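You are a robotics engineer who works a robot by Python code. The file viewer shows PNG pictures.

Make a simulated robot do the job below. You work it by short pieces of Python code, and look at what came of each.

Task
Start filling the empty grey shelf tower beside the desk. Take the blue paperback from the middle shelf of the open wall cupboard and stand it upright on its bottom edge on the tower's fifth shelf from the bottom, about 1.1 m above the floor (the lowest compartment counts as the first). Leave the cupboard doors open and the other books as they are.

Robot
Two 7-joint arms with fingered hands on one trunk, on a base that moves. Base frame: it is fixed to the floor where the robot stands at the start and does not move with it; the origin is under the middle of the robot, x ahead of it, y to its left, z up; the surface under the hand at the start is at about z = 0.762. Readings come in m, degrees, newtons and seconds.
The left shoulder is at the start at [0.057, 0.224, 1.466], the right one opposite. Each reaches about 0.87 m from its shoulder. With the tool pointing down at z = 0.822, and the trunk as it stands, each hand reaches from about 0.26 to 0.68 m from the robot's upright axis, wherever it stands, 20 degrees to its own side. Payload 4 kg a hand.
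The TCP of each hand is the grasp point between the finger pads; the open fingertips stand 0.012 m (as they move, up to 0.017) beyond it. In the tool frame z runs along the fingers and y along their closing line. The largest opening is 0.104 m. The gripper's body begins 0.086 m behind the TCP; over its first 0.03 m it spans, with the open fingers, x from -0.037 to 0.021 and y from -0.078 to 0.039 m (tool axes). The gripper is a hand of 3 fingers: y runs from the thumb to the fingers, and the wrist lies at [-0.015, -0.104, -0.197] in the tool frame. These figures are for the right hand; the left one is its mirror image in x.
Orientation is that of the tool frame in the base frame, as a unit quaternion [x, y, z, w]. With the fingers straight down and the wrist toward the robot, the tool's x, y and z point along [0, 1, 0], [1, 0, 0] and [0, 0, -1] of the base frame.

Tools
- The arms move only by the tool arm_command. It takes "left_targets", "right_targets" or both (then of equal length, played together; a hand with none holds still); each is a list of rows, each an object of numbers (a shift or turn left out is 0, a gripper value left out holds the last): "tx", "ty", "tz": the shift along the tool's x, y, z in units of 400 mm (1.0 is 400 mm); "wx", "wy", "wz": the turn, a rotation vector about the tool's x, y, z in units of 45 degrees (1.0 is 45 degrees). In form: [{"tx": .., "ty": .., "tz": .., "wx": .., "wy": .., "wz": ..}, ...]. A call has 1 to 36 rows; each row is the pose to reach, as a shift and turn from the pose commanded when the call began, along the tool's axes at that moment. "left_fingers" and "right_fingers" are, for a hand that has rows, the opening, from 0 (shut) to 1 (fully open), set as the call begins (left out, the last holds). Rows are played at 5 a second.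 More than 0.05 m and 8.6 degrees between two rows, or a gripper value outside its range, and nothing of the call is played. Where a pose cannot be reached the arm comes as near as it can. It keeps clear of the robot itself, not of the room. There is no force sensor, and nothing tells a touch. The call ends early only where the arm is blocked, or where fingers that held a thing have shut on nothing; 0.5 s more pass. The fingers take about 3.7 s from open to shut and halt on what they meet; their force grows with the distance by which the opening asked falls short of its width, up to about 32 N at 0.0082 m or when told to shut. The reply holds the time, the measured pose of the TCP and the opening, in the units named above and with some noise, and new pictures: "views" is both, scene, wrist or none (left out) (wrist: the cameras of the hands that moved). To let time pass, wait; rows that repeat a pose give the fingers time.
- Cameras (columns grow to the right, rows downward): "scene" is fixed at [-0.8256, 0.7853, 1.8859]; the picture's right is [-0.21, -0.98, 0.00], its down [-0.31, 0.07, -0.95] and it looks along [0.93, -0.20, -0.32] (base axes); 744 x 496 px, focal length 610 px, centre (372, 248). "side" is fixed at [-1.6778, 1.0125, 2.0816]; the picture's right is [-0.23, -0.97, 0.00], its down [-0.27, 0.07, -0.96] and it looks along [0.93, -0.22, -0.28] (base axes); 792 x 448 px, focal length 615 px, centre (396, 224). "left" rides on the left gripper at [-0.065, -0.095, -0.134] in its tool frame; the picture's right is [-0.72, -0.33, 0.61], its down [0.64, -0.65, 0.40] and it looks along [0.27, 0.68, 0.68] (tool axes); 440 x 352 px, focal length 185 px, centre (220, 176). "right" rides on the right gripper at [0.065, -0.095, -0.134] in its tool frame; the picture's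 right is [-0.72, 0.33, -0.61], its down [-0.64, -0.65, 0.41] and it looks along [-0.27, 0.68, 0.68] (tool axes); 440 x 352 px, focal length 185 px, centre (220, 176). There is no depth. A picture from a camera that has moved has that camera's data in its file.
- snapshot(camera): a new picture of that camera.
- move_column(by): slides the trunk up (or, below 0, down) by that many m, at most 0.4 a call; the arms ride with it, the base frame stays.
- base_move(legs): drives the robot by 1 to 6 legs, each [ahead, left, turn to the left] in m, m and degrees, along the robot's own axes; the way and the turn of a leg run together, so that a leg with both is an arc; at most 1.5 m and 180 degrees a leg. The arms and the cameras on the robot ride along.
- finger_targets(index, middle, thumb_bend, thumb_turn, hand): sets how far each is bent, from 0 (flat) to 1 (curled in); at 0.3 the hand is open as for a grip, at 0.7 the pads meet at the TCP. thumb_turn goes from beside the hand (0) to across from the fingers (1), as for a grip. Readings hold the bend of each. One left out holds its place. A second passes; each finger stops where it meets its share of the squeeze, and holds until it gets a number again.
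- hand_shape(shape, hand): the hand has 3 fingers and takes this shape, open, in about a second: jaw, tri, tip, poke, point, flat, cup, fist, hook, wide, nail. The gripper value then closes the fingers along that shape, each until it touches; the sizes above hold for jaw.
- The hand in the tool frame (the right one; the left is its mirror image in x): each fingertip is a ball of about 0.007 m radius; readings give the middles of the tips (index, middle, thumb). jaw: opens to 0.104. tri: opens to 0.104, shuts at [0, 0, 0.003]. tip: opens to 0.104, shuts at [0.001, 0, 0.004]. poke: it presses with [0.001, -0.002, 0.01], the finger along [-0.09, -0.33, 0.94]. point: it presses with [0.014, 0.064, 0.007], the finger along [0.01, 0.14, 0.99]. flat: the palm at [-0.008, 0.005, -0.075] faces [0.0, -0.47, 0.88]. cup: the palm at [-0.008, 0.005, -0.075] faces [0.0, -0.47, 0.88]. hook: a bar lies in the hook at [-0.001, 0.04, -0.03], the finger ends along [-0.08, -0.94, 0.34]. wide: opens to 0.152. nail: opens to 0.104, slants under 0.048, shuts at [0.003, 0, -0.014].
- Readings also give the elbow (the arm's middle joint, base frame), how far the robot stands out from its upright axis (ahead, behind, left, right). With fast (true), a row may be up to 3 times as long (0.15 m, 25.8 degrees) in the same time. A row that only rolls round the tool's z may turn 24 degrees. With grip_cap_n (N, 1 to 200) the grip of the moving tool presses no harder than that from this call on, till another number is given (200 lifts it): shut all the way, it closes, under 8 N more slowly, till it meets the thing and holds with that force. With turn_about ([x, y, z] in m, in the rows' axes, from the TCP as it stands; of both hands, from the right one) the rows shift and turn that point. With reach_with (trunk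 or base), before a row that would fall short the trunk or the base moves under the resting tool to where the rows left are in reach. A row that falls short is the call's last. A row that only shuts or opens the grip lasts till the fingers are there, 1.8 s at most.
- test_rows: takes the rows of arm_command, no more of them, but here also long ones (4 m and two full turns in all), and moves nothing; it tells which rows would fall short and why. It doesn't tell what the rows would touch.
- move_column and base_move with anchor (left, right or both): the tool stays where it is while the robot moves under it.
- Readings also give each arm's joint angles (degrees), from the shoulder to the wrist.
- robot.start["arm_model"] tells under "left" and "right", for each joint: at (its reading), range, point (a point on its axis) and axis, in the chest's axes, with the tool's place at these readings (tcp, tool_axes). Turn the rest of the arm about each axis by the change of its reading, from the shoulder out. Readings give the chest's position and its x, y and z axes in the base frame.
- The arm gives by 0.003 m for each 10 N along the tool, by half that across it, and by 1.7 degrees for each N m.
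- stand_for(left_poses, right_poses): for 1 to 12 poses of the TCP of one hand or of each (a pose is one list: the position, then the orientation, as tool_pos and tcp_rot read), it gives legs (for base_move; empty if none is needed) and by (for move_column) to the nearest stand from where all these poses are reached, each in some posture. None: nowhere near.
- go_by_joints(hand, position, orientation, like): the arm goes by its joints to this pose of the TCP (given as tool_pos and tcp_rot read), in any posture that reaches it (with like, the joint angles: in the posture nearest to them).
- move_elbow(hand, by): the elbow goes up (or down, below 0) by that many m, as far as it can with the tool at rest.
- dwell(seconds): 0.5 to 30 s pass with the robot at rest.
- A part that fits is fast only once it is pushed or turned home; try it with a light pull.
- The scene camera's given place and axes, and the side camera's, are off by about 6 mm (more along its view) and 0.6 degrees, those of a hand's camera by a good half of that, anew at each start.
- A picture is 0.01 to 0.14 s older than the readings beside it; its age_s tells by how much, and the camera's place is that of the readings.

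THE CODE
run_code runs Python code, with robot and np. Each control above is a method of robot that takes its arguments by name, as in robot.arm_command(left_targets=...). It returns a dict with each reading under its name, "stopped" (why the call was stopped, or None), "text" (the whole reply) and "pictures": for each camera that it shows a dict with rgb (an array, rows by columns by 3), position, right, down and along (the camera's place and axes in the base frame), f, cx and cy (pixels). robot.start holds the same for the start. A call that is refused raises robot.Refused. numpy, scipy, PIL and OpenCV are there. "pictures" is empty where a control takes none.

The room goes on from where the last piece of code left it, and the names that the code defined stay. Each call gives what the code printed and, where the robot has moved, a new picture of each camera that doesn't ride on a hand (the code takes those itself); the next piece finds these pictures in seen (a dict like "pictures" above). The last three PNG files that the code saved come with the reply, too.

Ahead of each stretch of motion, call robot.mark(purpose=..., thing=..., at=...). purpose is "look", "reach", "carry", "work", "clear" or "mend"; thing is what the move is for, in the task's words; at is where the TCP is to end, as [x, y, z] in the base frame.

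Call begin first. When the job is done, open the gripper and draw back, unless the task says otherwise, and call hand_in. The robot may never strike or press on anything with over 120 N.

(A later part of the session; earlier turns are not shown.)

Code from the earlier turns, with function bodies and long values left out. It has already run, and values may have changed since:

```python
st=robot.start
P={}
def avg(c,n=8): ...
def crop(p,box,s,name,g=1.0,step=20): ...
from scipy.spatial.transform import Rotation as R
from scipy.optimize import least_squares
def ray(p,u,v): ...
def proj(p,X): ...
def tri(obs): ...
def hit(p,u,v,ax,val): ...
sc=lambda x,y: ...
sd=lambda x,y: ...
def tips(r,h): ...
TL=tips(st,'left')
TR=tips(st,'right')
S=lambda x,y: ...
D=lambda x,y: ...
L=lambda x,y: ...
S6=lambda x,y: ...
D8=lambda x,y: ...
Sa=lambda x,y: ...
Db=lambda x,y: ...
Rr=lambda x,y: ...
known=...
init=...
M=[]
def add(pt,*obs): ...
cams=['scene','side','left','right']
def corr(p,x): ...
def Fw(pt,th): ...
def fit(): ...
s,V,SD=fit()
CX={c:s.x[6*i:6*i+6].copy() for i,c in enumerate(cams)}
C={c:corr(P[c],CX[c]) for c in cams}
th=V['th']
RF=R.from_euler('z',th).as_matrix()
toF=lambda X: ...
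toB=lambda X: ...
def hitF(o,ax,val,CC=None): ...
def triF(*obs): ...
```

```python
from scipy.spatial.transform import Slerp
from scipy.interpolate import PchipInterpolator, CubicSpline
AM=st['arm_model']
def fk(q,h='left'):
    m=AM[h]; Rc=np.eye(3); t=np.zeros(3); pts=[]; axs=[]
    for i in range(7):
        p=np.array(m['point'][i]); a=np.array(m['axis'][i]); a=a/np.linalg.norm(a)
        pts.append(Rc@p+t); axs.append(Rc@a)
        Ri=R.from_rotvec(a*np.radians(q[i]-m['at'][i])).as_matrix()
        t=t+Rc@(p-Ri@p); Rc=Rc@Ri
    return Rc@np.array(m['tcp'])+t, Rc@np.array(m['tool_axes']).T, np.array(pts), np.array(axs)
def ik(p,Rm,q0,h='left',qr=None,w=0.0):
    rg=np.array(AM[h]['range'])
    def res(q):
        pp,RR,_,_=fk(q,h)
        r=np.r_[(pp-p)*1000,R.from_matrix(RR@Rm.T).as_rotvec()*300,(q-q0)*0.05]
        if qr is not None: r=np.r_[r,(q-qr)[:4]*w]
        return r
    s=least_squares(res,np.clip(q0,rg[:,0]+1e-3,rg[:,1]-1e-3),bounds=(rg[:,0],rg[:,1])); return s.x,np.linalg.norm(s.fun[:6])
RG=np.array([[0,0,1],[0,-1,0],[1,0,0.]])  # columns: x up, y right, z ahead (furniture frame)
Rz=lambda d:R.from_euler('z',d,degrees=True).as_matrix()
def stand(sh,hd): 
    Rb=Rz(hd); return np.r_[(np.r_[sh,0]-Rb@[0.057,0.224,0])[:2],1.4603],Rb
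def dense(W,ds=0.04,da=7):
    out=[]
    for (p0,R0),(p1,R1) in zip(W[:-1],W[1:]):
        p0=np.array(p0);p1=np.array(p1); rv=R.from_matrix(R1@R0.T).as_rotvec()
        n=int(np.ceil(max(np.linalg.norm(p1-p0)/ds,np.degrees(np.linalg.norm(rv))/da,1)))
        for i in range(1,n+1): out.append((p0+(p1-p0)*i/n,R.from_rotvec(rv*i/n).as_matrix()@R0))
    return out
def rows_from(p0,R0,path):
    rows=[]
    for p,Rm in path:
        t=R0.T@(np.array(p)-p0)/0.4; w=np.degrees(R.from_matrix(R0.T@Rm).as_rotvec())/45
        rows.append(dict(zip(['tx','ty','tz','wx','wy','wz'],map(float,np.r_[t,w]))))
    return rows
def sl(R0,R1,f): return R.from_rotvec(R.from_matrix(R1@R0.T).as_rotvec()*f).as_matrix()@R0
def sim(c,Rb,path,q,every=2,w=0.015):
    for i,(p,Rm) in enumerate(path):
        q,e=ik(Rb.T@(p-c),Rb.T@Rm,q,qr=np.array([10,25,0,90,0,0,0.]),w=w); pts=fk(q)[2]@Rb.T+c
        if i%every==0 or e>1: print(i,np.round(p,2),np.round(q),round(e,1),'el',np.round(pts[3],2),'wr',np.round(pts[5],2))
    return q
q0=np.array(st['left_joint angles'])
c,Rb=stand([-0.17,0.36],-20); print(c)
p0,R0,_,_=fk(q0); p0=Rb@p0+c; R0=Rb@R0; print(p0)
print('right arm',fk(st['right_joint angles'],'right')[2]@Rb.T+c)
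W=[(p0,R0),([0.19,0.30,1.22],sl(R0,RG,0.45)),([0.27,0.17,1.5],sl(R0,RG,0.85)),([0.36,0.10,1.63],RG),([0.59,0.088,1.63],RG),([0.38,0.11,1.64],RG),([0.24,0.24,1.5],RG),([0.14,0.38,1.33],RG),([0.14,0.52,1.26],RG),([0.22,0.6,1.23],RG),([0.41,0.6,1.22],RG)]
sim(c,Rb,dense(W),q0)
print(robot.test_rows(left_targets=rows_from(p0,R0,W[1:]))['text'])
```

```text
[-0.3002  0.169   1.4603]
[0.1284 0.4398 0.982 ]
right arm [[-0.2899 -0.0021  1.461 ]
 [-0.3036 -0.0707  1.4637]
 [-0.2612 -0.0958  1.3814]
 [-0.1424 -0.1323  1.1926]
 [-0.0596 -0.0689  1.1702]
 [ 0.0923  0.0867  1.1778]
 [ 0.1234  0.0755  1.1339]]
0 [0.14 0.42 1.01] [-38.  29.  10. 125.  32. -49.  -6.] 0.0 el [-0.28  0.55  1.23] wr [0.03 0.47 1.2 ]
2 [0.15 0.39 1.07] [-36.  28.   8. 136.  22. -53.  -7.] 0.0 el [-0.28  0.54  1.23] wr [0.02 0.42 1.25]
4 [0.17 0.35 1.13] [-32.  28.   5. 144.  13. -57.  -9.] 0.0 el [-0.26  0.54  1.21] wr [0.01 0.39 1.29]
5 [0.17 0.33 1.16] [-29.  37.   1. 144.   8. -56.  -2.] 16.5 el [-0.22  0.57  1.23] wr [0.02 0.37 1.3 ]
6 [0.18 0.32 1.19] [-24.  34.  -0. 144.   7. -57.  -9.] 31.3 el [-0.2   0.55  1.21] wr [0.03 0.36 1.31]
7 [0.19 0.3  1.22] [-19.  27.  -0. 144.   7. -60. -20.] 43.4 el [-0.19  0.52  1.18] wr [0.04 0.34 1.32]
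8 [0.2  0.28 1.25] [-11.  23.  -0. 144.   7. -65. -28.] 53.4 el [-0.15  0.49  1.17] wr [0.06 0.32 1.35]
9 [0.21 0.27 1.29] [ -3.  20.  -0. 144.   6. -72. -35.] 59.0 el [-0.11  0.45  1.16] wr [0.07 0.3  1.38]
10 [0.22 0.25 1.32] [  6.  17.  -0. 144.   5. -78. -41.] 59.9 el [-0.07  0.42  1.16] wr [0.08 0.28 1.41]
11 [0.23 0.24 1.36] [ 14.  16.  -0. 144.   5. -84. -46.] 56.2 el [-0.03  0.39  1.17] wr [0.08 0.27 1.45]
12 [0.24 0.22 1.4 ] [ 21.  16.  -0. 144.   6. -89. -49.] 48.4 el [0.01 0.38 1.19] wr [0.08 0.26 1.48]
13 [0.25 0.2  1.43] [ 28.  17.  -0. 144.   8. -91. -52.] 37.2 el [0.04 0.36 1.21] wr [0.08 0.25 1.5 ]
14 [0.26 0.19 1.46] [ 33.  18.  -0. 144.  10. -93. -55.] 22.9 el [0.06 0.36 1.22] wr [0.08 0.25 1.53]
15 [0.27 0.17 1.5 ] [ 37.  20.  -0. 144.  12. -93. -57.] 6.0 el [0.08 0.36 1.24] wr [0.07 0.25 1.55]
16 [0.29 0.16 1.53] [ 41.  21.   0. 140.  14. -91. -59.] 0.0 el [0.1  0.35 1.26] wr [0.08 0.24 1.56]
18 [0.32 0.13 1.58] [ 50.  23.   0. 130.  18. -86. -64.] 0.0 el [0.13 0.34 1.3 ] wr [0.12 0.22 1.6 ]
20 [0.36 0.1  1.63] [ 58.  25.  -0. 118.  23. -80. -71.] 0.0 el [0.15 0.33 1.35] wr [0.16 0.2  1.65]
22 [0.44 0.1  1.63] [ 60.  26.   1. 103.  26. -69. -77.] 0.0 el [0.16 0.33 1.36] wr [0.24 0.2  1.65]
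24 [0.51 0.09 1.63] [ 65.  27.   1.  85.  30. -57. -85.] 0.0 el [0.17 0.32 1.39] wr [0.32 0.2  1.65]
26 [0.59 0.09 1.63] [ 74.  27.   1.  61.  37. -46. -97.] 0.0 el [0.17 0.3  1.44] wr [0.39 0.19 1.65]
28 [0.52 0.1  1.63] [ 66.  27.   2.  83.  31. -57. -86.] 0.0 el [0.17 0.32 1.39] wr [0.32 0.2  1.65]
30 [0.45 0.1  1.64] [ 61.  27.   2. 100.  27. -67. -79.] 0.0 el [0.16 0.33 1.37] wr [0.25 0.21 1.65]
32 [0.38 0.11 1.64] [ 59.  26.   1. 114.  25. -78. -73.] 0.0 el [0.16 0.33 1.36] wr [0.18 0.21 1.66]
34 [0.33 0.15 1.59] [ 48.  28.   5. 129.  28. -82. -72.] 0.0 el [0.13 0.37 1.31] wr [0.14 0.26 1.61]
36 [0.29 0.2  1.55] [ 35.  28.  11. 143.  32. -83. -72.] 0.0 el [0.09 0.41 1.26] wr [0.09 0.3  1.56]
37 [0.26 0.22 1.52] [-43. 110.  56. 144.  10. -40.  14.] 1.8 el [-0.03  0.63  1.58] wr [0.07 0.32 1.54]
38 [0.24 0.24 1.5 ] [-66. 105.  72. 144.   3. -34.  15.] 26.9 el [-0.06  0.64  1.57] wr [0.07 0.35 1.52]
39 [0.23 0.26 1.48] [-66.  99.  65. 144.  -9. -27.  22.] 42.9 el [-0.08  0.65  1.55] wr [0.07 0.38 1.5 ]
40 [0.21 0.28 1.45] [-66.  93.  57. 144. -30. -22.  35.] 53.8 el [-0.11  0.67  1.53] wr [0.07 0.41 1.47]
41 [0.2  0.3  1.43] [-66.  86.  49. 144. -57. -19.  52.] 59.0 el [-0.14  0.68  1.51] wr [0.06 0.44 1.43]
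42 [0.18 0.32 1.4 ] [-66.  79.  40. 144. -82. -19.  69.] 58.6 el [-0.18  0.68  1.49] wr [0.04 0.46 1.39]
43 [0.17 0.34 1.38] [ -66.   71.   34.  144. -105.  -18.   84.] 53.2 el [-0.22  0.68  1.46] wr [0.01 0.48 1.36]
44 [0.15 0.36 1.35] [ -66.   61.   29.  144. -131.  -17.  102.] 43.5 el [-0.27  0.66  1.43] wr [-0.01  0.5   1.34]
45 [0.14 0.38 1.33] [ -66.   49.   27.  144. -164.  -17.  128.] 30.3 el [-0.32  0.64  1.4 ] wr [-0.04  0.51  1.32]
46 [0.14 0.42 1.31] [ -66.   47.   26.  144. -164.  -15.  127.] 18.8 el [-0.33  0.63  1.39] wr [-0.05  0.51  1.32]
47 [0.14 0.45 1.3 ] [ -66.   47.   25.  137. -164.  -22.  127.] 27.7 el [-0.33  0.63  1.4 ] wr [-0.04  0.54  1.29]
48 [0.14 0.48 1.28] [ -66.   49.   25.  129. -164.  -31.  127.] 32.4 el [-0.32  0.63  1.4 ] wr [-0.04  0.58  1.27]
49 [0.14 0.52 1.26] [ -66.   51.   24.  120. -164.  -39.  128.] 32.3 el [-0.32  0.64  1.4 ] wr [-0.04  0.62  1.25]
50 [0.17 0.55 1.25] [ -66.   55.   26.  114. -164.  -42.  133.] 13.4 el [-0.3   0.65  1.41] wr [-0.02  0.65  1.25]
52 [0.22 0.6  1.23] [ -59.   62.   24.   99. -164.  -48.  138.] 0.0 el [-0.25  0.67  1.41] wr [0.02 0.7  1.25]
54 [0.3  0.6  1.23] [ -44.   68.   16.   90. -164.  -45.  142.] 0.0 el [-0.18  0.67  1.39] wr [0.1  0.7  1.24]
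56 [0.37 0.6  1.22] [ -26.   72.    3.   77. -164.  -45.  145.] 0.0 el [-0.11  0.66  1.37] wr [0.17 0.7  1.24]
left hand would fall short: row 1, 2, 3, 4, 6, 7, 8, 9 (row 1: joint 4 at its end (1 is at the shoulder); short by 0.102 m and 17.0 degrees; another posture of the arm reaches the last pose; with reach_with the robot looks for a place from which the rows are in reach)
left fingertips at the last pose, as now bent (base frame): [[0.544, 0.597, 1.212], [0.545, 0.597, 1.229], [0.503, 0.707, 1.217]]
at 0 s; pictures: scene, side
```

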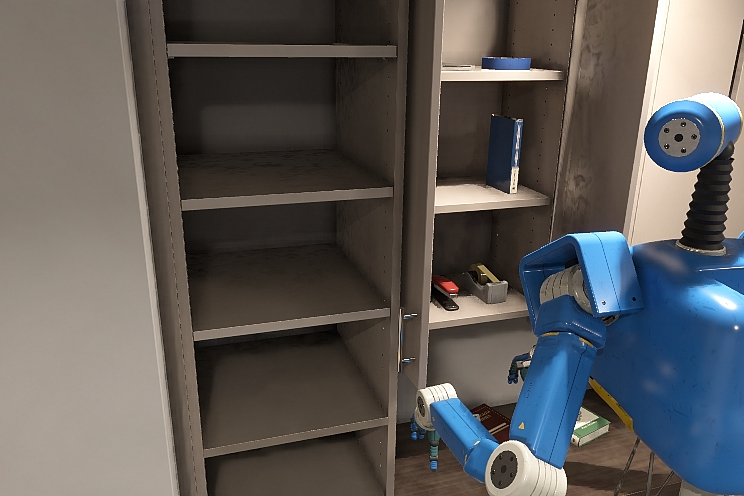

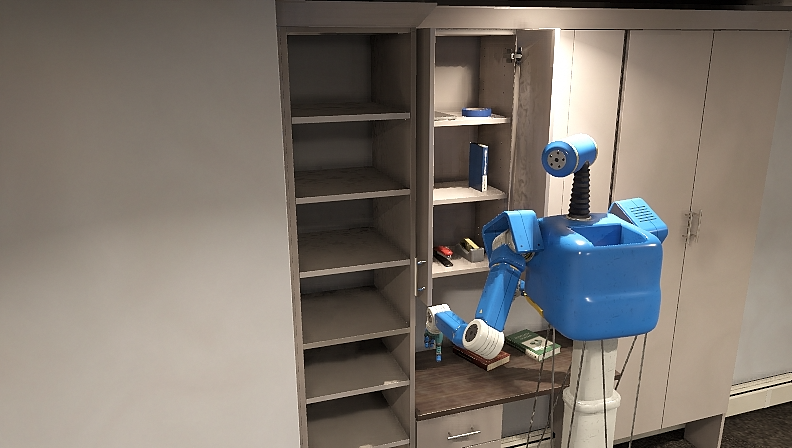

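```python
def spline(W,ds=0.04,da=7.0,ease=True):
    ps=np.array([w[0] for w in W],float); Rr_=W[-1][1]
    rv=np.array([R.from_matrix(w[1]@Rr_.T).as_rotvec() for w in W])
    d=np.maximum(np.linalg.norm(np.diff(ps,axis=0),axis=1)/ds,np.degrees(np.linalg.norm(np.diff(rv,axis=0),axis=1))/da)
    t=np.r_[0,np.cumsum(d)]; f=PchipInterpolator(t,np.c_[ps,rv])
    tt=np.linspace(0,t[-1],600); X=f(tt)
    dd=np.maximum(np.linalg.norm(np.diff(X[:,:3],axis=0),axis=1)/ds,np.degrees(np.linalg.norm(np.diff(X[:,3:],axis=0),axis=1))/da)
    sarr=np.r_[0,np.cumsum(dd)]; Ltot=sarr[-1]
    n=int(np.ceil(Ltot))+(2 if ease else 0); w=np.ones(n)
    if ease and n>=4: w[[0,-1]]=0.35; w[[1,-2]]=0.7
    X=f(np.interp(np.cumsum(w)/w.sum()*Ltot,sarr,tt))
    return [(x[:3],R.from_rotvec(x[3:]).as_matrix()@Rr_) for x in X]
BOX={'Ldoor':([0.23,0.425,1.22],[0.47,0.46,2.1]),'handle':([0.25,0.445,1.25],[0.27,0.488,1.40]),'Rdoor':([0.22,-0.05,1.22],[0.47,0.022,2.1]),
'cupR':([0.46,0,1.22],[0.75,0.022,2.1]),'cupbot':([0.465,0,1.22],[0.75,0.46,1.245]),'cupmid':([0.475,0,1.51],[0.75,0.46,1.53]),'cuptop':([0.475,0,1.80],[0.75,0.46,1.82]),
'towR':([0.318,0.457,0],[0.75,0.48,2.1]),'towL':([0.318,0.862,0],[0.75,0.92,2.1]),'wall':([0.17,0.905,0],[0.75,2,2.4]),'D':([0.32,0.46,1.09],[0.75,0.88,1.111]),'C':([0.32,0.46,1.349],[0.75,0.88,1.37]),'E':([0.32,0.46,0.88],[0.75,0.88,0.9])}
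HS=[([0,0.04,0.0],0.018),([0,0.04,-0.04],0.02),([0,-0.04,0],0.012),([0,-0.045,-0.05],0.02),([0,0.01,-0.09],0.03),([0.005,-0.035,-0.115],0.04),([0.015,-0.07,-0.155],0.045),([0.015,-0.104,-0.197],0.05),([-0.065,-0.095,-0.134],0.03)]
BK=[([x,0,z],0.01) for x in (-0.09,0,0.07) for z in (-0.04,0.055)]
def clear(path,sph):
    out={}
    for i,(p,Rm) in enumerate(path):
        for o,r in sph:
            x=p+Rm@np.array(o)
            for n,(lo,hi) in BOX.items():
                d=np.linalg.norm(np.maximum(np.maximum(np.array(lo)-x,x-np.array(hi)),0))-r
                if d<out.get(n,(9,))[0]: out[n]=(round(float(d),3),i)
    return {k:v for k,v in out.items() if v[0]<0.12}
def legend(leg):
    a,l,t=leg; t=np.radians(t); S_=np.sin(t)/t; C_=(1-np.cos(t))/t
    return toF([a*S_-l*C_,a*C_+l*S_,1.4603]),Rz(np.degrees(t-th))
leg=[-0.375,0.035,-18]
c,Rb=legend(leg); print(c,'shoulder',c+Rb@[0.057,0.224,0])
p0,R0,_,_=fk(q0); p0=Rb@p0+c; R0=Rb@R0; print(p0)
up=spline([(p0,R0),([0.25,0.28,1.16],sl(R0,RG,0.45)),([0.32,0.17,1.45],sl(R0,RG,0.85)),([0.39,0.10,1.63],RG)])
ins=spline([up[-1],([0.59,0.088,1.63],RG)])
car=spline([ins[-1],([0.39,0.10,1.64],RG),([0.26,0.19,1.48],Rz(-20)@RG),([0.145,0.36,1.31],Rz(-28)@RG),([0.13,0.52,1.25],Rz(-15)@RG),([0.2,0.6,1.235],RG),([0.41,0.6,1.225],RG)])
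q=sim(c,Rb,up,q0); q=sim(c,Rb,ins,q,1); q=sim(c,Rb,car,q)
print(clear(up,HS)); print(clear(ins,HS)); print(clear(car,HS+BK)); print(len(up),len(car))
allp=up[2::3]+[ins[-1]]+car[1::2]+[car[-1]]
print(robot.test_rows(left_targets=rows_from(p0,R0,allp))['text'])
```

```text
[-0.3525  0.1281  1.4603] shoulder [-0.2105  0.3104  1.4603]
[0.0923 0.3712 0.982 ]
0 [0.1  0.37 0.99] [-36.  30.  10. 120.  36. -47.  -6.] 0.0 el [-0.3   0.51  1.23] wr [0.01 0.42 1.18]
2 [0.15 0.35 1.02] [-32.  30.   9. 123.  28. -48.  -9.] 0.0 el [-0.27  0.51  1.22] wr [0.03 0.39 1.21]
4 [0.19 0.32 1.07] [-25.  32.   7. 125.  21. -49. -12.] 0.0 el [-0.24  0.5   1.21] wr [0.05 0.36 1.24]
6 [0.24 0.29 1.13] [-19.  34.   6. 128.  16. -49. -17.] 0.0 el [-0.2   0.5   1.21] wr [0.07 0.33 1.27]
8 [0.26 0.26 1.2 ] [-12.  38.   4. 131.  13. -51. -21.] 0.0 el [-0.16  0.5   1.21] wr [0.08 0.31 1.31]
10 [0.28 0.24 1.27] [ -5.  42.   4. 134.  14. -54. -26.] 0.0 el [-0.11  0.5   1.22] wr [0.08 0.29 1.36]
12 [0.3  0.21 1.34] [  4.  47.   4. 135.  18. -57. -32.] 0.0 el [-0.06  0.5   1.25] wr [0.09 0.27 1.41]
14 [0.31 0.18 1.42] [ 15.  51.   3. 134.  23. -59. -37.] 0.0 el [-0.01  0.49  1.28] wr [0.11 0.26 1.47]
16 [0.33 0.15 1.49] [ 27.  54.   1. 128.  29. -60. -44.] 0.0 el [0.04 0.47 1.32] wr [0.13 0.24 1.53]
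18 [0.36 0.13 1.56] [ 41.  54.  -2. 119.  34. -61. -53.] 0.0 el [0.08 0.44 1.36] wr [0.16 0.22 1.58]
20 [0.38 0.1  1.62] [ 52.  52.  -5. 110.  38. -60. -62.] 0.0 el [0.11 0.4  1.39] wr [0.19 0.21 1.63]
0 [0.4  0.1  1.63] [ 55.  50.  -4. 105.  39. -60. -66.] 0.0 el [0.11 0.38 1.4 ] wr [0.2  0.2  1.65]
1 [0.42 0.1  1.63] [ 56.  48.  -4. 100.  40. -57. -70.] 0.0 el [0.12 0.37 1.4 ] wr [0.23 0.2  1.65]
2 [0.46 0.1  1.63] [ 59.  47.  -5.  92.  41. -54. -75.] 0.0 el [0.12 0.36 1.4 ] wr [0.26 0.2  1.65]
3 [0.49 0.09 1.63] [ 62.  45.  -5.  84.  43. -50. -81.] 0.0 el [0.13 0.35 1.41] wr [0.29 0.2  1.65]
4 [0.52 0.09 1.63] [ 66.  43.  -6.  74.  46. -47. -87.] 0.0 el [0.13 0.33 1.43] wr [0.33 0.2  1.65]
5 [0.56 0.09 1.63] [ 70.  41.  -6.  63.  50. -43. -96.] 0.0 el [0.14 0.31 1.44] wr [0.36 0.19 1.65]
6 [0.58 0.09 1.63] [  74.   39.   -5.   53.   53.  -40. -103.] 0.0 el [0.14 0.29 1.46] wr [0.38 0.19 1.65]
7 [0.59 0.09 1.63] [  77.   38.   -5.   48.   55.  -39. -108.] 0.0 el [0.14 0.28 1.47] wr [0.39 0.19 1.65]
0 [0.58 0.09 1.63] [  74.   39.   -4.   54.   52.  -41. -103.] 0.0 el [0.14 0.29 1.46] wr [0.38 0.19 1.65]
2 [0.51 0.09 1.64] [ 65.  40.  -1.  77.  42. -51. -88.] 0.0 el [0.13 0.32 1.42] wr [0.31 0.19 1.65]
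4 [0.43 0.1  1.64] [ 58.  40.   2.  98.  37. -62. -78.] 0.0 el [0.12 0.33 1.38] wr [0.23 0.2  1.65]
6 [0.36 0.11 1.63] [ 51.  41.   6. 115.  38. -71. -73.] 0.0 el [0.11 0.36 1.35] wr [0.16 0.22 1.64]
8 [0.31 0.14 1.57] [ 35.  40.  16. 125.  52. -68. -80.] 0.0 el [0.06 0.4  1.29] wr [0.14 0.28 1.58]
10 [0.28 0.17 1.5 ] [ 19.  37.  26. 131.  69. -64. -94.] 0.0 el [-0.    0.43  1.24] wr [0.12 0.33 1.52]
12 [0.24 0.21 1.45] [   5.   31.   35.  135.   83.  -65. -108.] 0.0 el [-0.08  0.45  1.2 ] wr [0.09 0.39 1.46]
14 [0.2  0.26 1.39] [  -7.   23.   43.  135.   97.  -69. -123.] 0.0 el [-0.16  0.44  1.18] wr [0.06 0.44 1.41]
16 [0.16 0.31 1.34] [ -15.   18.   50.  131.  109.  -77. -138.] 0.0 el [-0.22  0.44  1.17] wr [0.03 0.49 1.36]
18 [0.14 0.37 1.3 ] [ -20.   17.   56.  121.  118.  -85. -149.] 0.0 el [-0.25  0.45  1.18] wr [0.02 0.56 1.32]
20 [0.13 0.45 1.27] [ -24.   18.   61.  111.  121.  -89. -157.] 0.0 el [-0.27  0.46  1.19] wr [-0.01  0.62  1.29]
22 [0.13 0.52 1.25] [ -26.   19.   65.  101.  122.  -88. -163.] 0.0 el [-0.28  0.47  1.2 ] wr [-0.03  0.67  1.26]
24 [0.17 0.59 1.24] [ -23.   23.   66.   93.  119.  -80. -166.] 0.0 el [-0.25  0.49  1.2 ] wr [-0.02  0.7   1.25]
26 [0.25 0.6  1.23] [ -16.   31.   60.   82.  116.  -74. -168.] 0.0 el [-0.2   0.5   1.21] wr [0.05 0.7  1.25]
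28 [0.33 0.6  1.23] [  -5.   38.   56.   68.  113.  -72. -172.] 0.0 el [-0.12  0.51  1.23] wr [0.13 0.7  1.24]
29 [0.37 0.6  1.23] [  11.   37.   69.   59.   92.  -83. -172.] 2.5 el [-0.05  0.47  1.23] wr [0.17 0.7  1.24]
30 [0.4  0.6  1.23] [  14.   39.   67.   55.   90.  -81. -172.] 11.4 el [-0.03  0.47  1.24] wr [0.19 0.7  1.25]
31 [0.41 0.6  1.23] [  15.   40.   65.   53.   90.  -79. -172.] 16.1 el [-0.03  0.47  1.25] wr [0.21 0.69 1.25]
{'Ldoor': (0.108, 5), 'Rdoor': (0.018, 21), 'cupR': (0.062, 21), 'cupmid': (0.1, 18)}
{'Rdoor': (0.012, 3), 'cupR': (0.006, 7), 'cupmid': (0.01, 7), 'cuptop': (0.115, 7)}
{'Ldoor': (0.036, 20), 'handle': (0.055, 27), 'Rdoor': (0.008, 2), 'cupR': (0.006, 0), 'cupbot': (0.096, 31), 'cupmid': (0.002, 0), 'cuptop': (0.08, 4), 'towR': (0.06, 31), 'D': (0.014, 29), 'C': (0.041, 27)}
22 32
every row is in reach
left fingertips at the last pose, as now bent (base frame): [[0.537, 0.689, 1.216], [0.538, 0.688, 1.233], [0.489, 0.796, 1.222]]
at 0 s; pictures: scene, side
```

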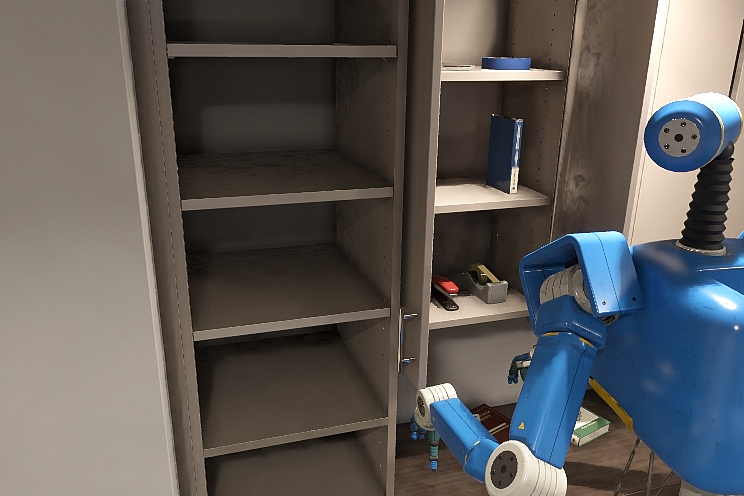

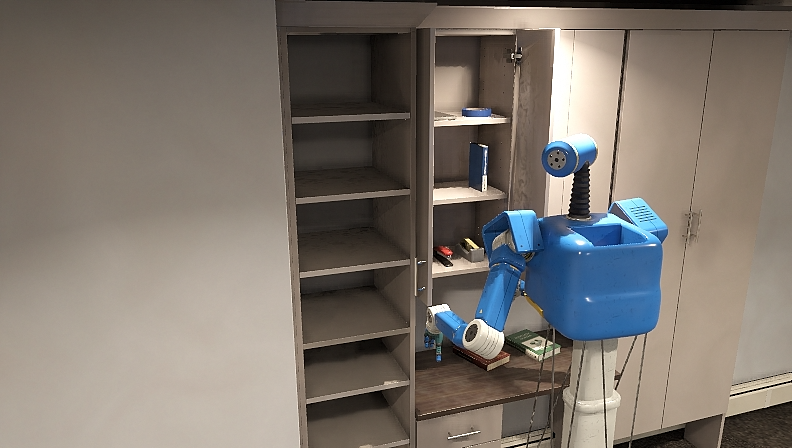

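```python
Ry=lambda d:R.from_euler('y',d,degrees=True).as_matrix()
def ikfree(p,Rm,q0,j3,h='left'):
    def res(q):
        pp,RR,_,_=fk(q,h); return np.r_[(pp-p)*1000,R.from_matrix(RR@Rm.T).as_rotvec()*300,(q[2]-j3)*0.3]
    s=least_squares(res,q0); return s.x,np.linalg.norm(s.fun[:6])
for name,dc,Rt,bb in [('base',[0,0,0],RG,0.6),('pitch down 12',[0,0,0],Ry(12)@RG,0.6),('pitch up 10',[0,0,0],Ry(-10)@RG,0.6),('yaw-10',[0,0,0],Rz(-10)@RG,0.6),('yaw+10',[0,0,0],Rz(10)@RG,0.6),('trunk-0.15',[0,0,-0.15],RG,0.6),('left .08',[0,0.08,0],RG,0.6)]:
    print(name)
    q=np.array([5,40,56,55,110,-72,-172.])
    for j3 in [30,50,70]:
        q,e=ikfree(Rb.T@(np.array([0.41,bb,1.21])-c-dc),Rb.T@Rt,q,j3); print('  ',np.round(q),round(e,1),np.round(Rb@fk(q)[2][3]+c+dc,2))
```

```text
base
   [   5.   54.   30.   40.  135.  -67. -188.] 0.0 [-0.05  0.53  1.29]
   [  11.   48.   50.   41.  110.  -74. -183.] 0.0 [-0.03  0.5   1.27]
   [  19.   43.   70.   41.   86.  -83. -182.] 0.0 [-0.01  0.48  1.27]
pitch down 12
   [   3.   57.   30.   46.  125.  -64. -171.] 0.0 [-0.06  0.54  1.3 ]
   [  10.   49.   50.   47.   99.  -74. -167.] 0.0 [-0.04  0.51  1.28]
   [  20.   43.   70.   47.   75.  -85. -167.] 0.0 [-0.    0.47  1.27]
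pitch up 10
   [  10.   53.   30.   29.  141.  -75. -203.] 0.0 [-0.03  0.52  1.29]
   [  15.   49.   50.   29.  118.  -79. -200.] 0.0 [-0.02  0.5   1.28]
   [  20.   46.   70.   29.   95.  -85. -198.] 0.0 [-0.    0.48  1.28]
yaw-10
   [  22.   61.   30.   10.  124.  -88. -197.] 10.2 [0.02 0.51 1.35]
   [  24.   60.   50.   11.  103.  -90. -196.] 10.1 [0.02 0.51 1.35]
   [  26.   59.   70.   11.   82.  -92. -196.] 10.1 [0.02 0.51 1.35]
yaw+10
   [  -4.   50.   30.   58.  138.  -48. -185.] 0.0 [-0.09  0.54  1.27]
   [   5.   40.   50.   58.  108.  -59. -176.] 0.0 [-0.07  0.49  1.23]
   [  16.   33.   70.   59.   84.  -72. -174.] 0.0 [-0.03  0.44  1.22]
trunk-0.15
   [  -8.   68.   30.   61.  146.  -55. -172.] 0.0 [-0.08  0.58  1.2 ]
   [   6.   54.   50.   61.  110.  -68. -160.] 0.0 [-0.05  0.54  1.15]
   [  22.   45.   70.   62.   81.  -86. -158.] 0.0 [0.01 0.48 1.13]
left .08
   [  -2.   46.   30.   64.  130.  -53. -180.] 0.0 [-0.09  0.6   1.25]
   [   8.   34.   50.   65.  102.  -66. -173.] 0.0 [-0.06  0.54  1.22]
   [  20.   27.   70.   65.   80.  -81. -172.] 0.0 [-0.02  0.49  1.21]
at 0 s; pictures: none, as the robot has not moved
```

```python
def sim(c,Rb,path,q,every=2,w=0.015,h='left'):
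    for i,(p,Rm) in enumerate(path):
        q,e=ik(Rb.T@(p-c),Rb.T@Rm,q,h=h,qr=np.array([10,25,0,90,0,0,0.]),w=w); pts=fk(q,h)[2]@Rb.T+c
        if i%every==0 or e>1 or i==len(path)-1: print(i,np.round(p,2),np.round(q),round(e,1),'el',np.round(pts[3],2),'wr',np.round(pts[5],2))
    return q
print('LEFT pitched')
leg=[-0.375,0.065,-18]
c,Rb=legend(leg); print(c,'shoulder',c+Rb@[0.057,0.224,0])
RP=Ry(18)@RG
p0,R0,_,_=fk(q0); p0=Rb@p0+c; R0=Rb@R0; print(p0)
up=spline([(p0,R0),([0.25,0.28,1.14],sl(R0,RP,0.45)),([0.32,0.17,1.42],sl(R0,RP,0.85)),([0.39,0.11,1.63],RP)])
ins=spline([up[-1],([0.59,0.088,1.62],RP)])
car=spline([ins[-1],([0.39,0.10,1.63],RP),([0.26,0.19,1.46],Rz(-20)@RP),([0.145,0.36,1.30],Rz(-25)@RP),([0.13,0.52,1.24],Rz(-15)@RP),([0.2,0.6,1.225],RP),([0.41,0.6,1.205],RP)])
q=sim(c,Rb,up,q0,4); q=sim(c,Rb,ins,q,4); q=sim(c,Rb,car,q,3)
print(robot.test_rows(left_targets=rows_from(p0,R0,up[2::3]+[ins[-1]]+car[1::2]+[car[-1]]))['text'])
print('RIGHT')
qr0=np.array(st['right_joint angles']); Rb2=Rz(25); c2=np.r_[(np.array([-0.21,0.33,0])-Rb2@[0.057,-0.224,0])[:2],1.4603]; print(c2)
p0,R0,_,_=fk(qr0,'right'); p0=Rb2@p0+c2; R0=Rb2@R0; print(p0)
up=spline([(p0,R0),([0.2,0.36,1.10],sl(R0,RG,0.55)),([0.32,0.17,1.42],sl(R0,RG,0.9)),([0.39,0.11,1.63],RG)])
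ins=spline([up[-1],([0.59,0.088,1.62],RG)])
car=spline([ins[-1],([0.39,0.10,1.63],RG),([0.28,0.19,1.42],Rz(-10)@RG),([0.145,0.36,1.25],Rz(-10)@RG),([0.13,0.52,1.23],Rz(-5)@RG),([0.2,0.6,1.225],RG),([0.41,0.6,1.205],RG)])
q=sim(c2,Rb2,up,qr0,4,h='right'); q=sim(c2,Rb2,ins,q,4,h='right'); q=sim(c2,Rb2,car,q,3,h='right')
print(robot.test_rows(right_targets=rows_from(p0,R0,up[2::3]+[ins[-1]]+car[1::2]+[car[-1]]))['text'])
```

```text
LEFT pitched
[-0.345   0.157   1.4603] shoulder [-0.203   0.3393  1.4603]
[0.0999 0.4001 0.982 ]
0 [0.11 0.39 0.99] [-36.  30.  10. 120.  36. -48.  -6.] 0.0 el [-0.29  0.54  1.23] wr [0.01 0.45 1.18]
4 [0.21 0.32 1.07] [-21.  33.   5. 125.  23. -52. -12.] 0.0 el [-0.21  0.53  1.21] wr [0.07 0.37 1.24]
8 [0.27 0.25 1.2 ] [ -5.  40.   1. 130.  21. -59. -21.] 0.0 el [-0.11  0.52  1.21] wr [0.1  0.31 1.33]
12 [0.3  0.2  1.34] [ 14.  47.   0. 132.  29. -69. -31.] 0.0 el [-0.01  0.5   1.26] wr [0.12 0.27 1.45]
16 [0.34 0.15 1.48] [ 40.  49.  -1. 122.  39. -76. -44.] 0.0 el [0.09 0.45 1.33] wr [0.16 0.24 1.57]
20 [0.39 0.11 1.62] [ 63.  46.  -4. 101.  45. -79. -59.] 0.0 el [0.14 0.38 1.42] wr [0.2  0.22 1.69]
21 [0.39 0.11 1.63] [ 66.  45.  -4.  99.  44. -80. -61.] 0.0 el [0.14 0.37 1.43] wr [0.21 0.21 1.71]
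0 [0.4  0.11 1.63] [ 66.  44.  -3.  96.  44. -79. -62.] 0.0 el [0.14 0.36 1.43] wr [0.22 0.21 1.7 ]
4 [0.52 0.1  1.62] [ 76.  38.  -4.  64.  44. -64. -81.] 0.0 el [0.14 0.31 1.47] wr [0.34 0.2  1.7 ]
7 [0.59 0.09 1.62] [  91.   34.   -2.   29.   48.  -51. -101.] 0.1 el [0.13 0.27 1.54] wr [0.41 0.19 1.7 ]
0 [0.58 0.09 1.62] [ 86.  35.  -3.  39.  46. -55. -95.] 0.0 el [0.14 0.28 1.52] wr [0.39 0.19 1.7 ]
3 [0.47 0.09 1.63] [ 72.  37.  -1.  78.  40. -72. -75.] 0.0 el [0.14 0.32 1.44] wr [0.29 0.2  1.7 ]
6 [0.36 0.11 1.62] [ 63.  38.   3. 106.  40. -87. -64.] 0.0 el [0.14 0.34 1.4 ] wr [0.18 0.22 1.69]
9 [0.3  0.15 1.53] [ 42.  36.  16. 123.  56. -87. -72.] 0.0 el [0.09 0.39 1.31] wr [0.15 0.29 1.61]
12 [0.25 0.2  1.44] [ 20.  32.  29. 134.  70. -84. -85.] 0.0 el [0.   0.44 1.22] wr [0.11 0.37 1.52]
15 [0.19 0.27 1.37] [   0.   23.   42.  140.   85.  -85. -101.] 0.0 el [-0.11  0.46  1.18] wr [0.06 0.44 1.44]
18 [0.15 0.35 1.3 ] [ -14.   16.   55.  134.  100.  -90. -121.] 0.0 el [-0.21  0.46  1.17] wr [0.02 0.53 1.38]
21 [0.13 0.46 1.26] [ -21.   17.   64.  120.  107.  -94. -136.] 0.0 el [-0.25  0.48  1.18] wr [-0.    0.62  1.33]
24 [0.15 0.57 1.23] [ -23.   21.   69.  107.  105.  -89. -142.] 0.0 el [-0.25  0.5   1.19] wr [-0.02  0.69  1.31]
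27 [0.25 0.6  1.22] [ -14.   30.   62.   92.   97.  -78. -143.] 0.0 el [-0.18  0.53  1.2 ] wr [0.07 0.7  1.29]
30 [0.37 0.6  1.21] [   0.   41.   52.   69.   95.  -73. -150.] 0.0 el [-0.08  0.54  1.24] wr [0.19 0.7  1.28]
32 [0.41 0.6  1.2 ] [   7.   46.   47.   58.   96.  -71. -154.] 0.0 el [-0.05  0.54  1.26] wr [0.23 0.7  1.28]
every row is in reach
left fingertips at the last pose, as now bent (base frame): [[0.54, 0.658, 1.196], [0.546, 0.66, 1.211], [0.493, 0.766, 1.201]]
RIGHT
[-0.3563  0.5089  1.4603]
[0.0675 0.7867 0.9806]
0 [0.07 0.77 0.98] [ 28.   9. -58.  88.  -7. -77.  69.] 0.0 el [-0.04  0.39  1.18] wr [-0.02  0.71  1.18]
4 [0.11 0.63 0.99] [  4.  25. -49. 110. -27. -67.  82.] 0.0 el [-0.11  0.25  1.16] wr [-0.03  0.56  1.15]
8 [0.15 0.49 1.04] [-18.  34. -31. 120. -44. -51. 105.] 0.0 el [-0.2   0.15  1.19] wr [-0.03  0.42  1.14]
12 [0.2  0.36 1.1 ] [-31.  32. -10. 122. -55. -41. 131.] 0.0 el [-0.26  0.13  1.22] wr [-0.01  0.32  1.16]
16 [0.25 0.26 1.21] [-30.  32.   7. 128. -45. -45. 138.] 0.0 el [-0.26  0.13  1.22] wr [0.03 0.28 1.23]
20 [0.3  0.2  1.35] [-20.  37.  22. 132. -25. -59. 133.] 0.0 el [-0.19  0.12  1.22] wr [0.08 0.25 1.34]
24 [0.34 0.15 1.48] [ -1.  48.  32. 125. -11. -74. 126.] 0.0 el [-0.07  0.12  1.26] wr [0.14 0.23 1.47]
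28 [0.39 0.11 1.62] [ 22.  60.  31. 109.  -6. -81. 122.] 0.0 el [0.02 0.13 1.34] wr [0.19 0.22 1.6 ]
29 [0.39 0.11 1.63] [ 24.  61.  31. 107.  -6. -81. 121.] 0.0 el [0.03 0.13 1.35] wr [0.19 0.21 1.61]
0 [0.4  0.11 1.63] [ 26.  61.  29. 104.  -7. -79. 121.] 0.0 el [0.04 0.14 1.35] wr [0.2  0.21 1.61]
4 [0.52 0.1  1.62] [ 44.  60.  17.  73. -14. -61. 125.] 0.0 el [0.09 0.18 1.4 ] wr [0.33 0.2  1.61]
7 [0.59 0.09 1.62] [ 60.  59.   9.  47. -22. -46. 129.] 0.0 el [0.11 0.22 1.45] wr [0.39 0.19 1.6 ]
0 [0.58 0.09 1.62] [ 56.  59.  11.  54. -19. -50. 128.] 0.0 el [0.11 0.21 1.43] wr [0.38 0.19 1.61]
3 [0.47 0.09 1.63] [ 36.  60.  24.  87. -11. -68. 121.] 0.0 el [0.06 0.16 1.37] wr [0.27 0.2  1.61]
6 [0.36 0.11 1.61] [ 22.  55.  35. 114.  -9. -83. 117.] 0.0 el [0.02 0.14 1.32] wr [0.17 0.22 1.6 ]
9 [0.32 0.15 1.51] [ 10.  42.  28. 128. -27. -87. 126.] 0.0 el [-0.03  0.16  1.24] wr [0.13 0.28 1.49]
12 [0.27 0.2  1.41] [ -1.  31.  15. 134. -45. -89. 137.] 0.0 el [-0.1   0.19  1.19] wr [0.1  0.33 1.39]
15 [0.21 0.26 1.33] [-12.  23.  -3. 138. -64. -91. 148.] 0.0 el [-0.18  0.2   1.17] wr [0.03 0.39 1.31]
18 [0.15 0.33 1.26] [-15.  16. -23. 132. -83. -97. 158.] 0.0 el [-0.22  0.24  1.15] wr [-0.02  0.47  1.24]
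21 [0.13 0.45 1.24] [  -7.    6.  -35.  119.  -94. -103.  160.] 0.0 el [-0.21  0.31  1.14] wr [-0.05  0.58  1.22]
24 [0.15 0.56 1.23] [   4.   -4.  -39.  102.  -95. -104.  162.] 0.0 el [-0.18  0.39  1.15] wr [-0.05  0.67  1.21]
27 [0.25 0.6  1.22] [ 18.  -5. -29.  85. -87. -97. 168.] 0.0 el [-0.11  0.43  1.17] wr [0.05 0.7  1.21]
29 [0.33 0.6  1.21] [ 26.  -9. -14.  72. -89. -86. 172.] 3.1 el [-0.08  0.46  1.19] wr [0.13 0.7  1.2 ]
30 [0.37 0.6  1.21] [ 31.  -9.  -7.  66. -90. -81. 172.] 13.6 el [-0.06  0.47  1.2 ] wr [0.17 0.7  1.21]
31 [0.4  0.6  1.21] [ 34.  -9.  -3.  62. -90. -78. 172.] 21.8 el [-0.05  0.48  1.21] wr [0.19 0.69 1.21]
32 [0.41 0.6  1.2 ] [ 36.  -8.  -1.  60. -90. -76. 172.] 26.2 el [-0.04  0.48  1.22] wr [0.2  0.69 1.21]
right hand would fall short: row 27, 28 (row 27: joint 7 at its end (1 is at the shoulder); short by 0.069 m and 0.0 degrees; another posture of the arm reaches the last pose; with reach_with the robot looks for a place from which the rows are in reach)
right fingertips at the last pose, as now bent (base frame): [[0.713, -0.292, 1.212], [0.713, -0.294, 1.195], [0.762, -0.186, 1.206]]
at 0 s; pictures: scene, side
```

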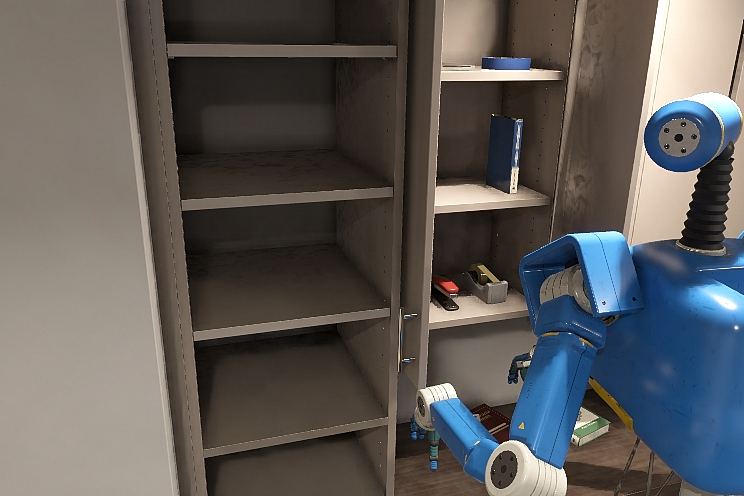

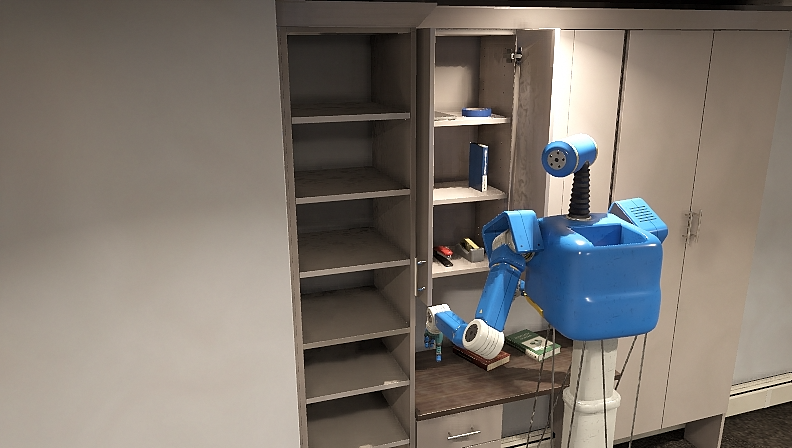

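```python
RP=Ry(15)@RG
leg=[-0.362,0.06,-18]
c,Rb=legend(leg); pe=toB(Rb@fk(q0)[0]+c)
robot.mark(purpose='reach',thing='blue paperback',at=[float(x) for x in pe])
r=robot.base_move(legs=[leg]); print(r['text']); print(toB(c),pe)
```

```text
clock: 2.5
left_tool_pos: [0.0788, 0.4004, 0.9789]
left_tcp_rot: [0.81, 0.586, -0.002, -0.001]
left_grip_width: 0.1036
left_shape: jaw
left_bend: [0.3, 0.3, 0.3, 0.97]
left_fingertips: [[-0.0061, 0.0578, 0.0036], [0.0105, 0.0593, 0.0037], [0.0, -0.059, 0.0023]]
left_joint angles: [-37.3, 30.3, 10.2, 118.9, 37.5, -47.4, -5.9]
left_elbow: [-0.3316, 0.5079, 1.235]
right_tool_pos: [0.1571, 0.028, 0.9782]
right_tcp_rot: [0.811, 0.585, -0.002, -0.001]
right_grip_width: 0.1035
right_shape: jaw
right_bend: [0.3, 0.3, 0.3, 0.97]
right_fingertips: [[0.0056, 0.0585, 0.003], [-0.0107, 0.0585, 0.0035], [0.0004, -0.0584, 0.002]]
right_joint angles: [30.7, 7.9, -59.4, 84.8, -4.1, -77.3, 69.0]
right_elbow: [-0.1763, -0.1796, 1.1966]
trunk travel left (down, up): [-0.877, 0.063]
robot x, y, heading: [-0.3465, 0.1164, -18.4]
stands out: [0.582, 0.336, 0.465, 0.298]
chest position: [-0.3409, 0.1156, 1.4609]
chest axes: [[0.9494, -0.314, -0.0036], [0.3139, 0.9494, -0.0012], [0.0038, 0.0001, 1.0]]
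[-0.3467  0.1154  1.4603] [0.0721 0.401  0.982 ]
at 3 s; pictures: scene, side
```

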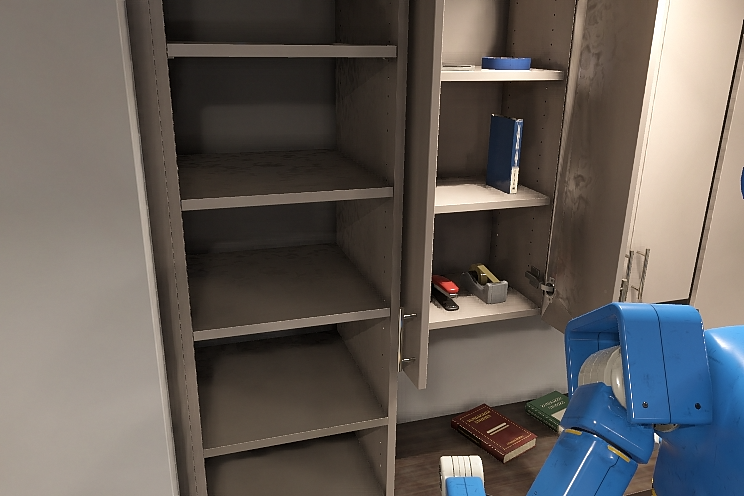

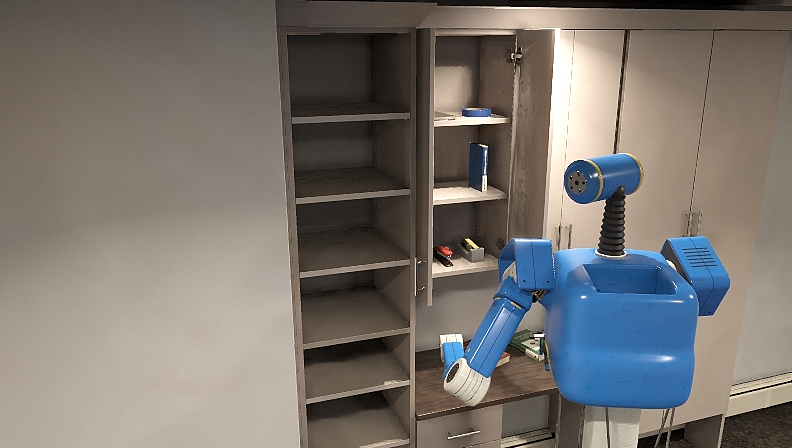

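```python
cur=r
def pose(r): return toF(r['left_tool_pos']), RF.T@R.from_quat(r['left_tcp_rot']).as_matrix()
def chest(r): return toF(r['chest position']), RF.T@np.array(r['chest axes']).T
P1={c_:avg(c_,4) for c_ in cams}
crop(P1['left'],(0,0,440,352),3,'a.png',0.7); crop(P1['right'],(0,0,440,352),3,'b.png',0.7); crop(P1['scene'],(390,220,690,480),4,'c.png',0.7)
p0,R0=pose(cur); c,Rb=chest(cur)
up=spline([(p0,R0),([0.26,0.28,1.13],sl(R0,RP,0.42)),([0.335,0.18,1.42],sl(R0,RP,0.85)),([0.39,0.125,1.62],RP)])
sim(c,Rb,up,np.array(cur['left_joint angles'])); print(clear(up,HS))
print(robot.test_rows(left_targets=rows_from(p0,R0,up))['text'])
print('right hand',toF(cur['right_tool_pos']))
```

```text
0 [0.13 0.38 0.99] [-36.  30.  10. 119.  36. -48.  -6.] 0.0 el [-0.27  0.53  1.23] wr [0.03 0.44 1.18]
2 [0.17 0.35 1.02] [-30.  31.   8. 122.  29. -50.  -8.] 0.0 el [-0.24  0.53  1.22] wr [0.06 0.4  1.21]
4 [0.22 0.32 1.07] [-22.  32.   5. 125.  23. -52. -11.] 0.0 el [-0.19  0.52  1.21] wr [0.08 0.36 1.24]
6 [0.26 0.28 1.12] [-15.  35.   3. 127.  20. -55. -16.] 0.0 el [-0.15  0.52  1.2 ] wr [0.1  0.33 1.28]
8 [0.28 0.25 1.19] [ -8.  39.   2. 131.  19. -58. -20.] 0.0 el [-0.1   0.52  1.21] wr [0.11 0.31 1.33]
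10 [0.3  0.23 1.26] [  0.  44.   2. 133.  22. -62. -26.] 0.0 el [-0.06  0.51  1.23] wr [0.12 0.29 1.38]
12 [0.31 0.21 1.33] [ 10.  48.   3. 134.  28. -65. -31.] 0.0 el [-0.01  0.51  1.26] wr [0.13 0.28 1.44]
14 [0.33 0.18 1.4 ] [ 21.  51.   3. 131.  34. -69. -37.] 0.0 el [0.04 0.49 1.29] wr [0.14 0.27 1.49]
16 [0.35 0.16 1.48] [ 33.  52.   2. 126.  40. -72. -44.] 0.0 el [0.08 0.47 1.33] wr [0.16 0.26 1.56]
18 [0.37 0.14 1.55] [ 46.  52.  -0. 118.  44. -75. -51.] 0.0 el [0.12 0.44 1.37] wr [0.18 0.24 1.62]
20 [0.39 0.13 1.61] [ 57.  51.  -2. 109.  46. -77. -57.] 0.0 el [0.14 0.4  1.41] wr [0.2  0.23 1.67]
21 [0.39 0.12 1.62] [ 60.  50.  -2. 107.  46. -78. -59.] 0.0 el [0.15 0.39 1.42] wr [0.2  0.23 1.69]
{'Ldoor': (0.086, 4), 'handle': (0.117, 5), 'Rdoor': (0.043, 21), 'cupR': (0.076, 21), 'cupmid': (0.087, 18)}
every row is in reach
left fingertips at the last pose, as now bent (base frame): [[0.376, 0.105, 1.617], [0.382, 0.105, 1.633], [0.366, 0.222, 1.623]]
right hand [0.1591 0.0124 0.9782]
at 3 s; pictures: scene, side, a.png, b.png, c.png
```

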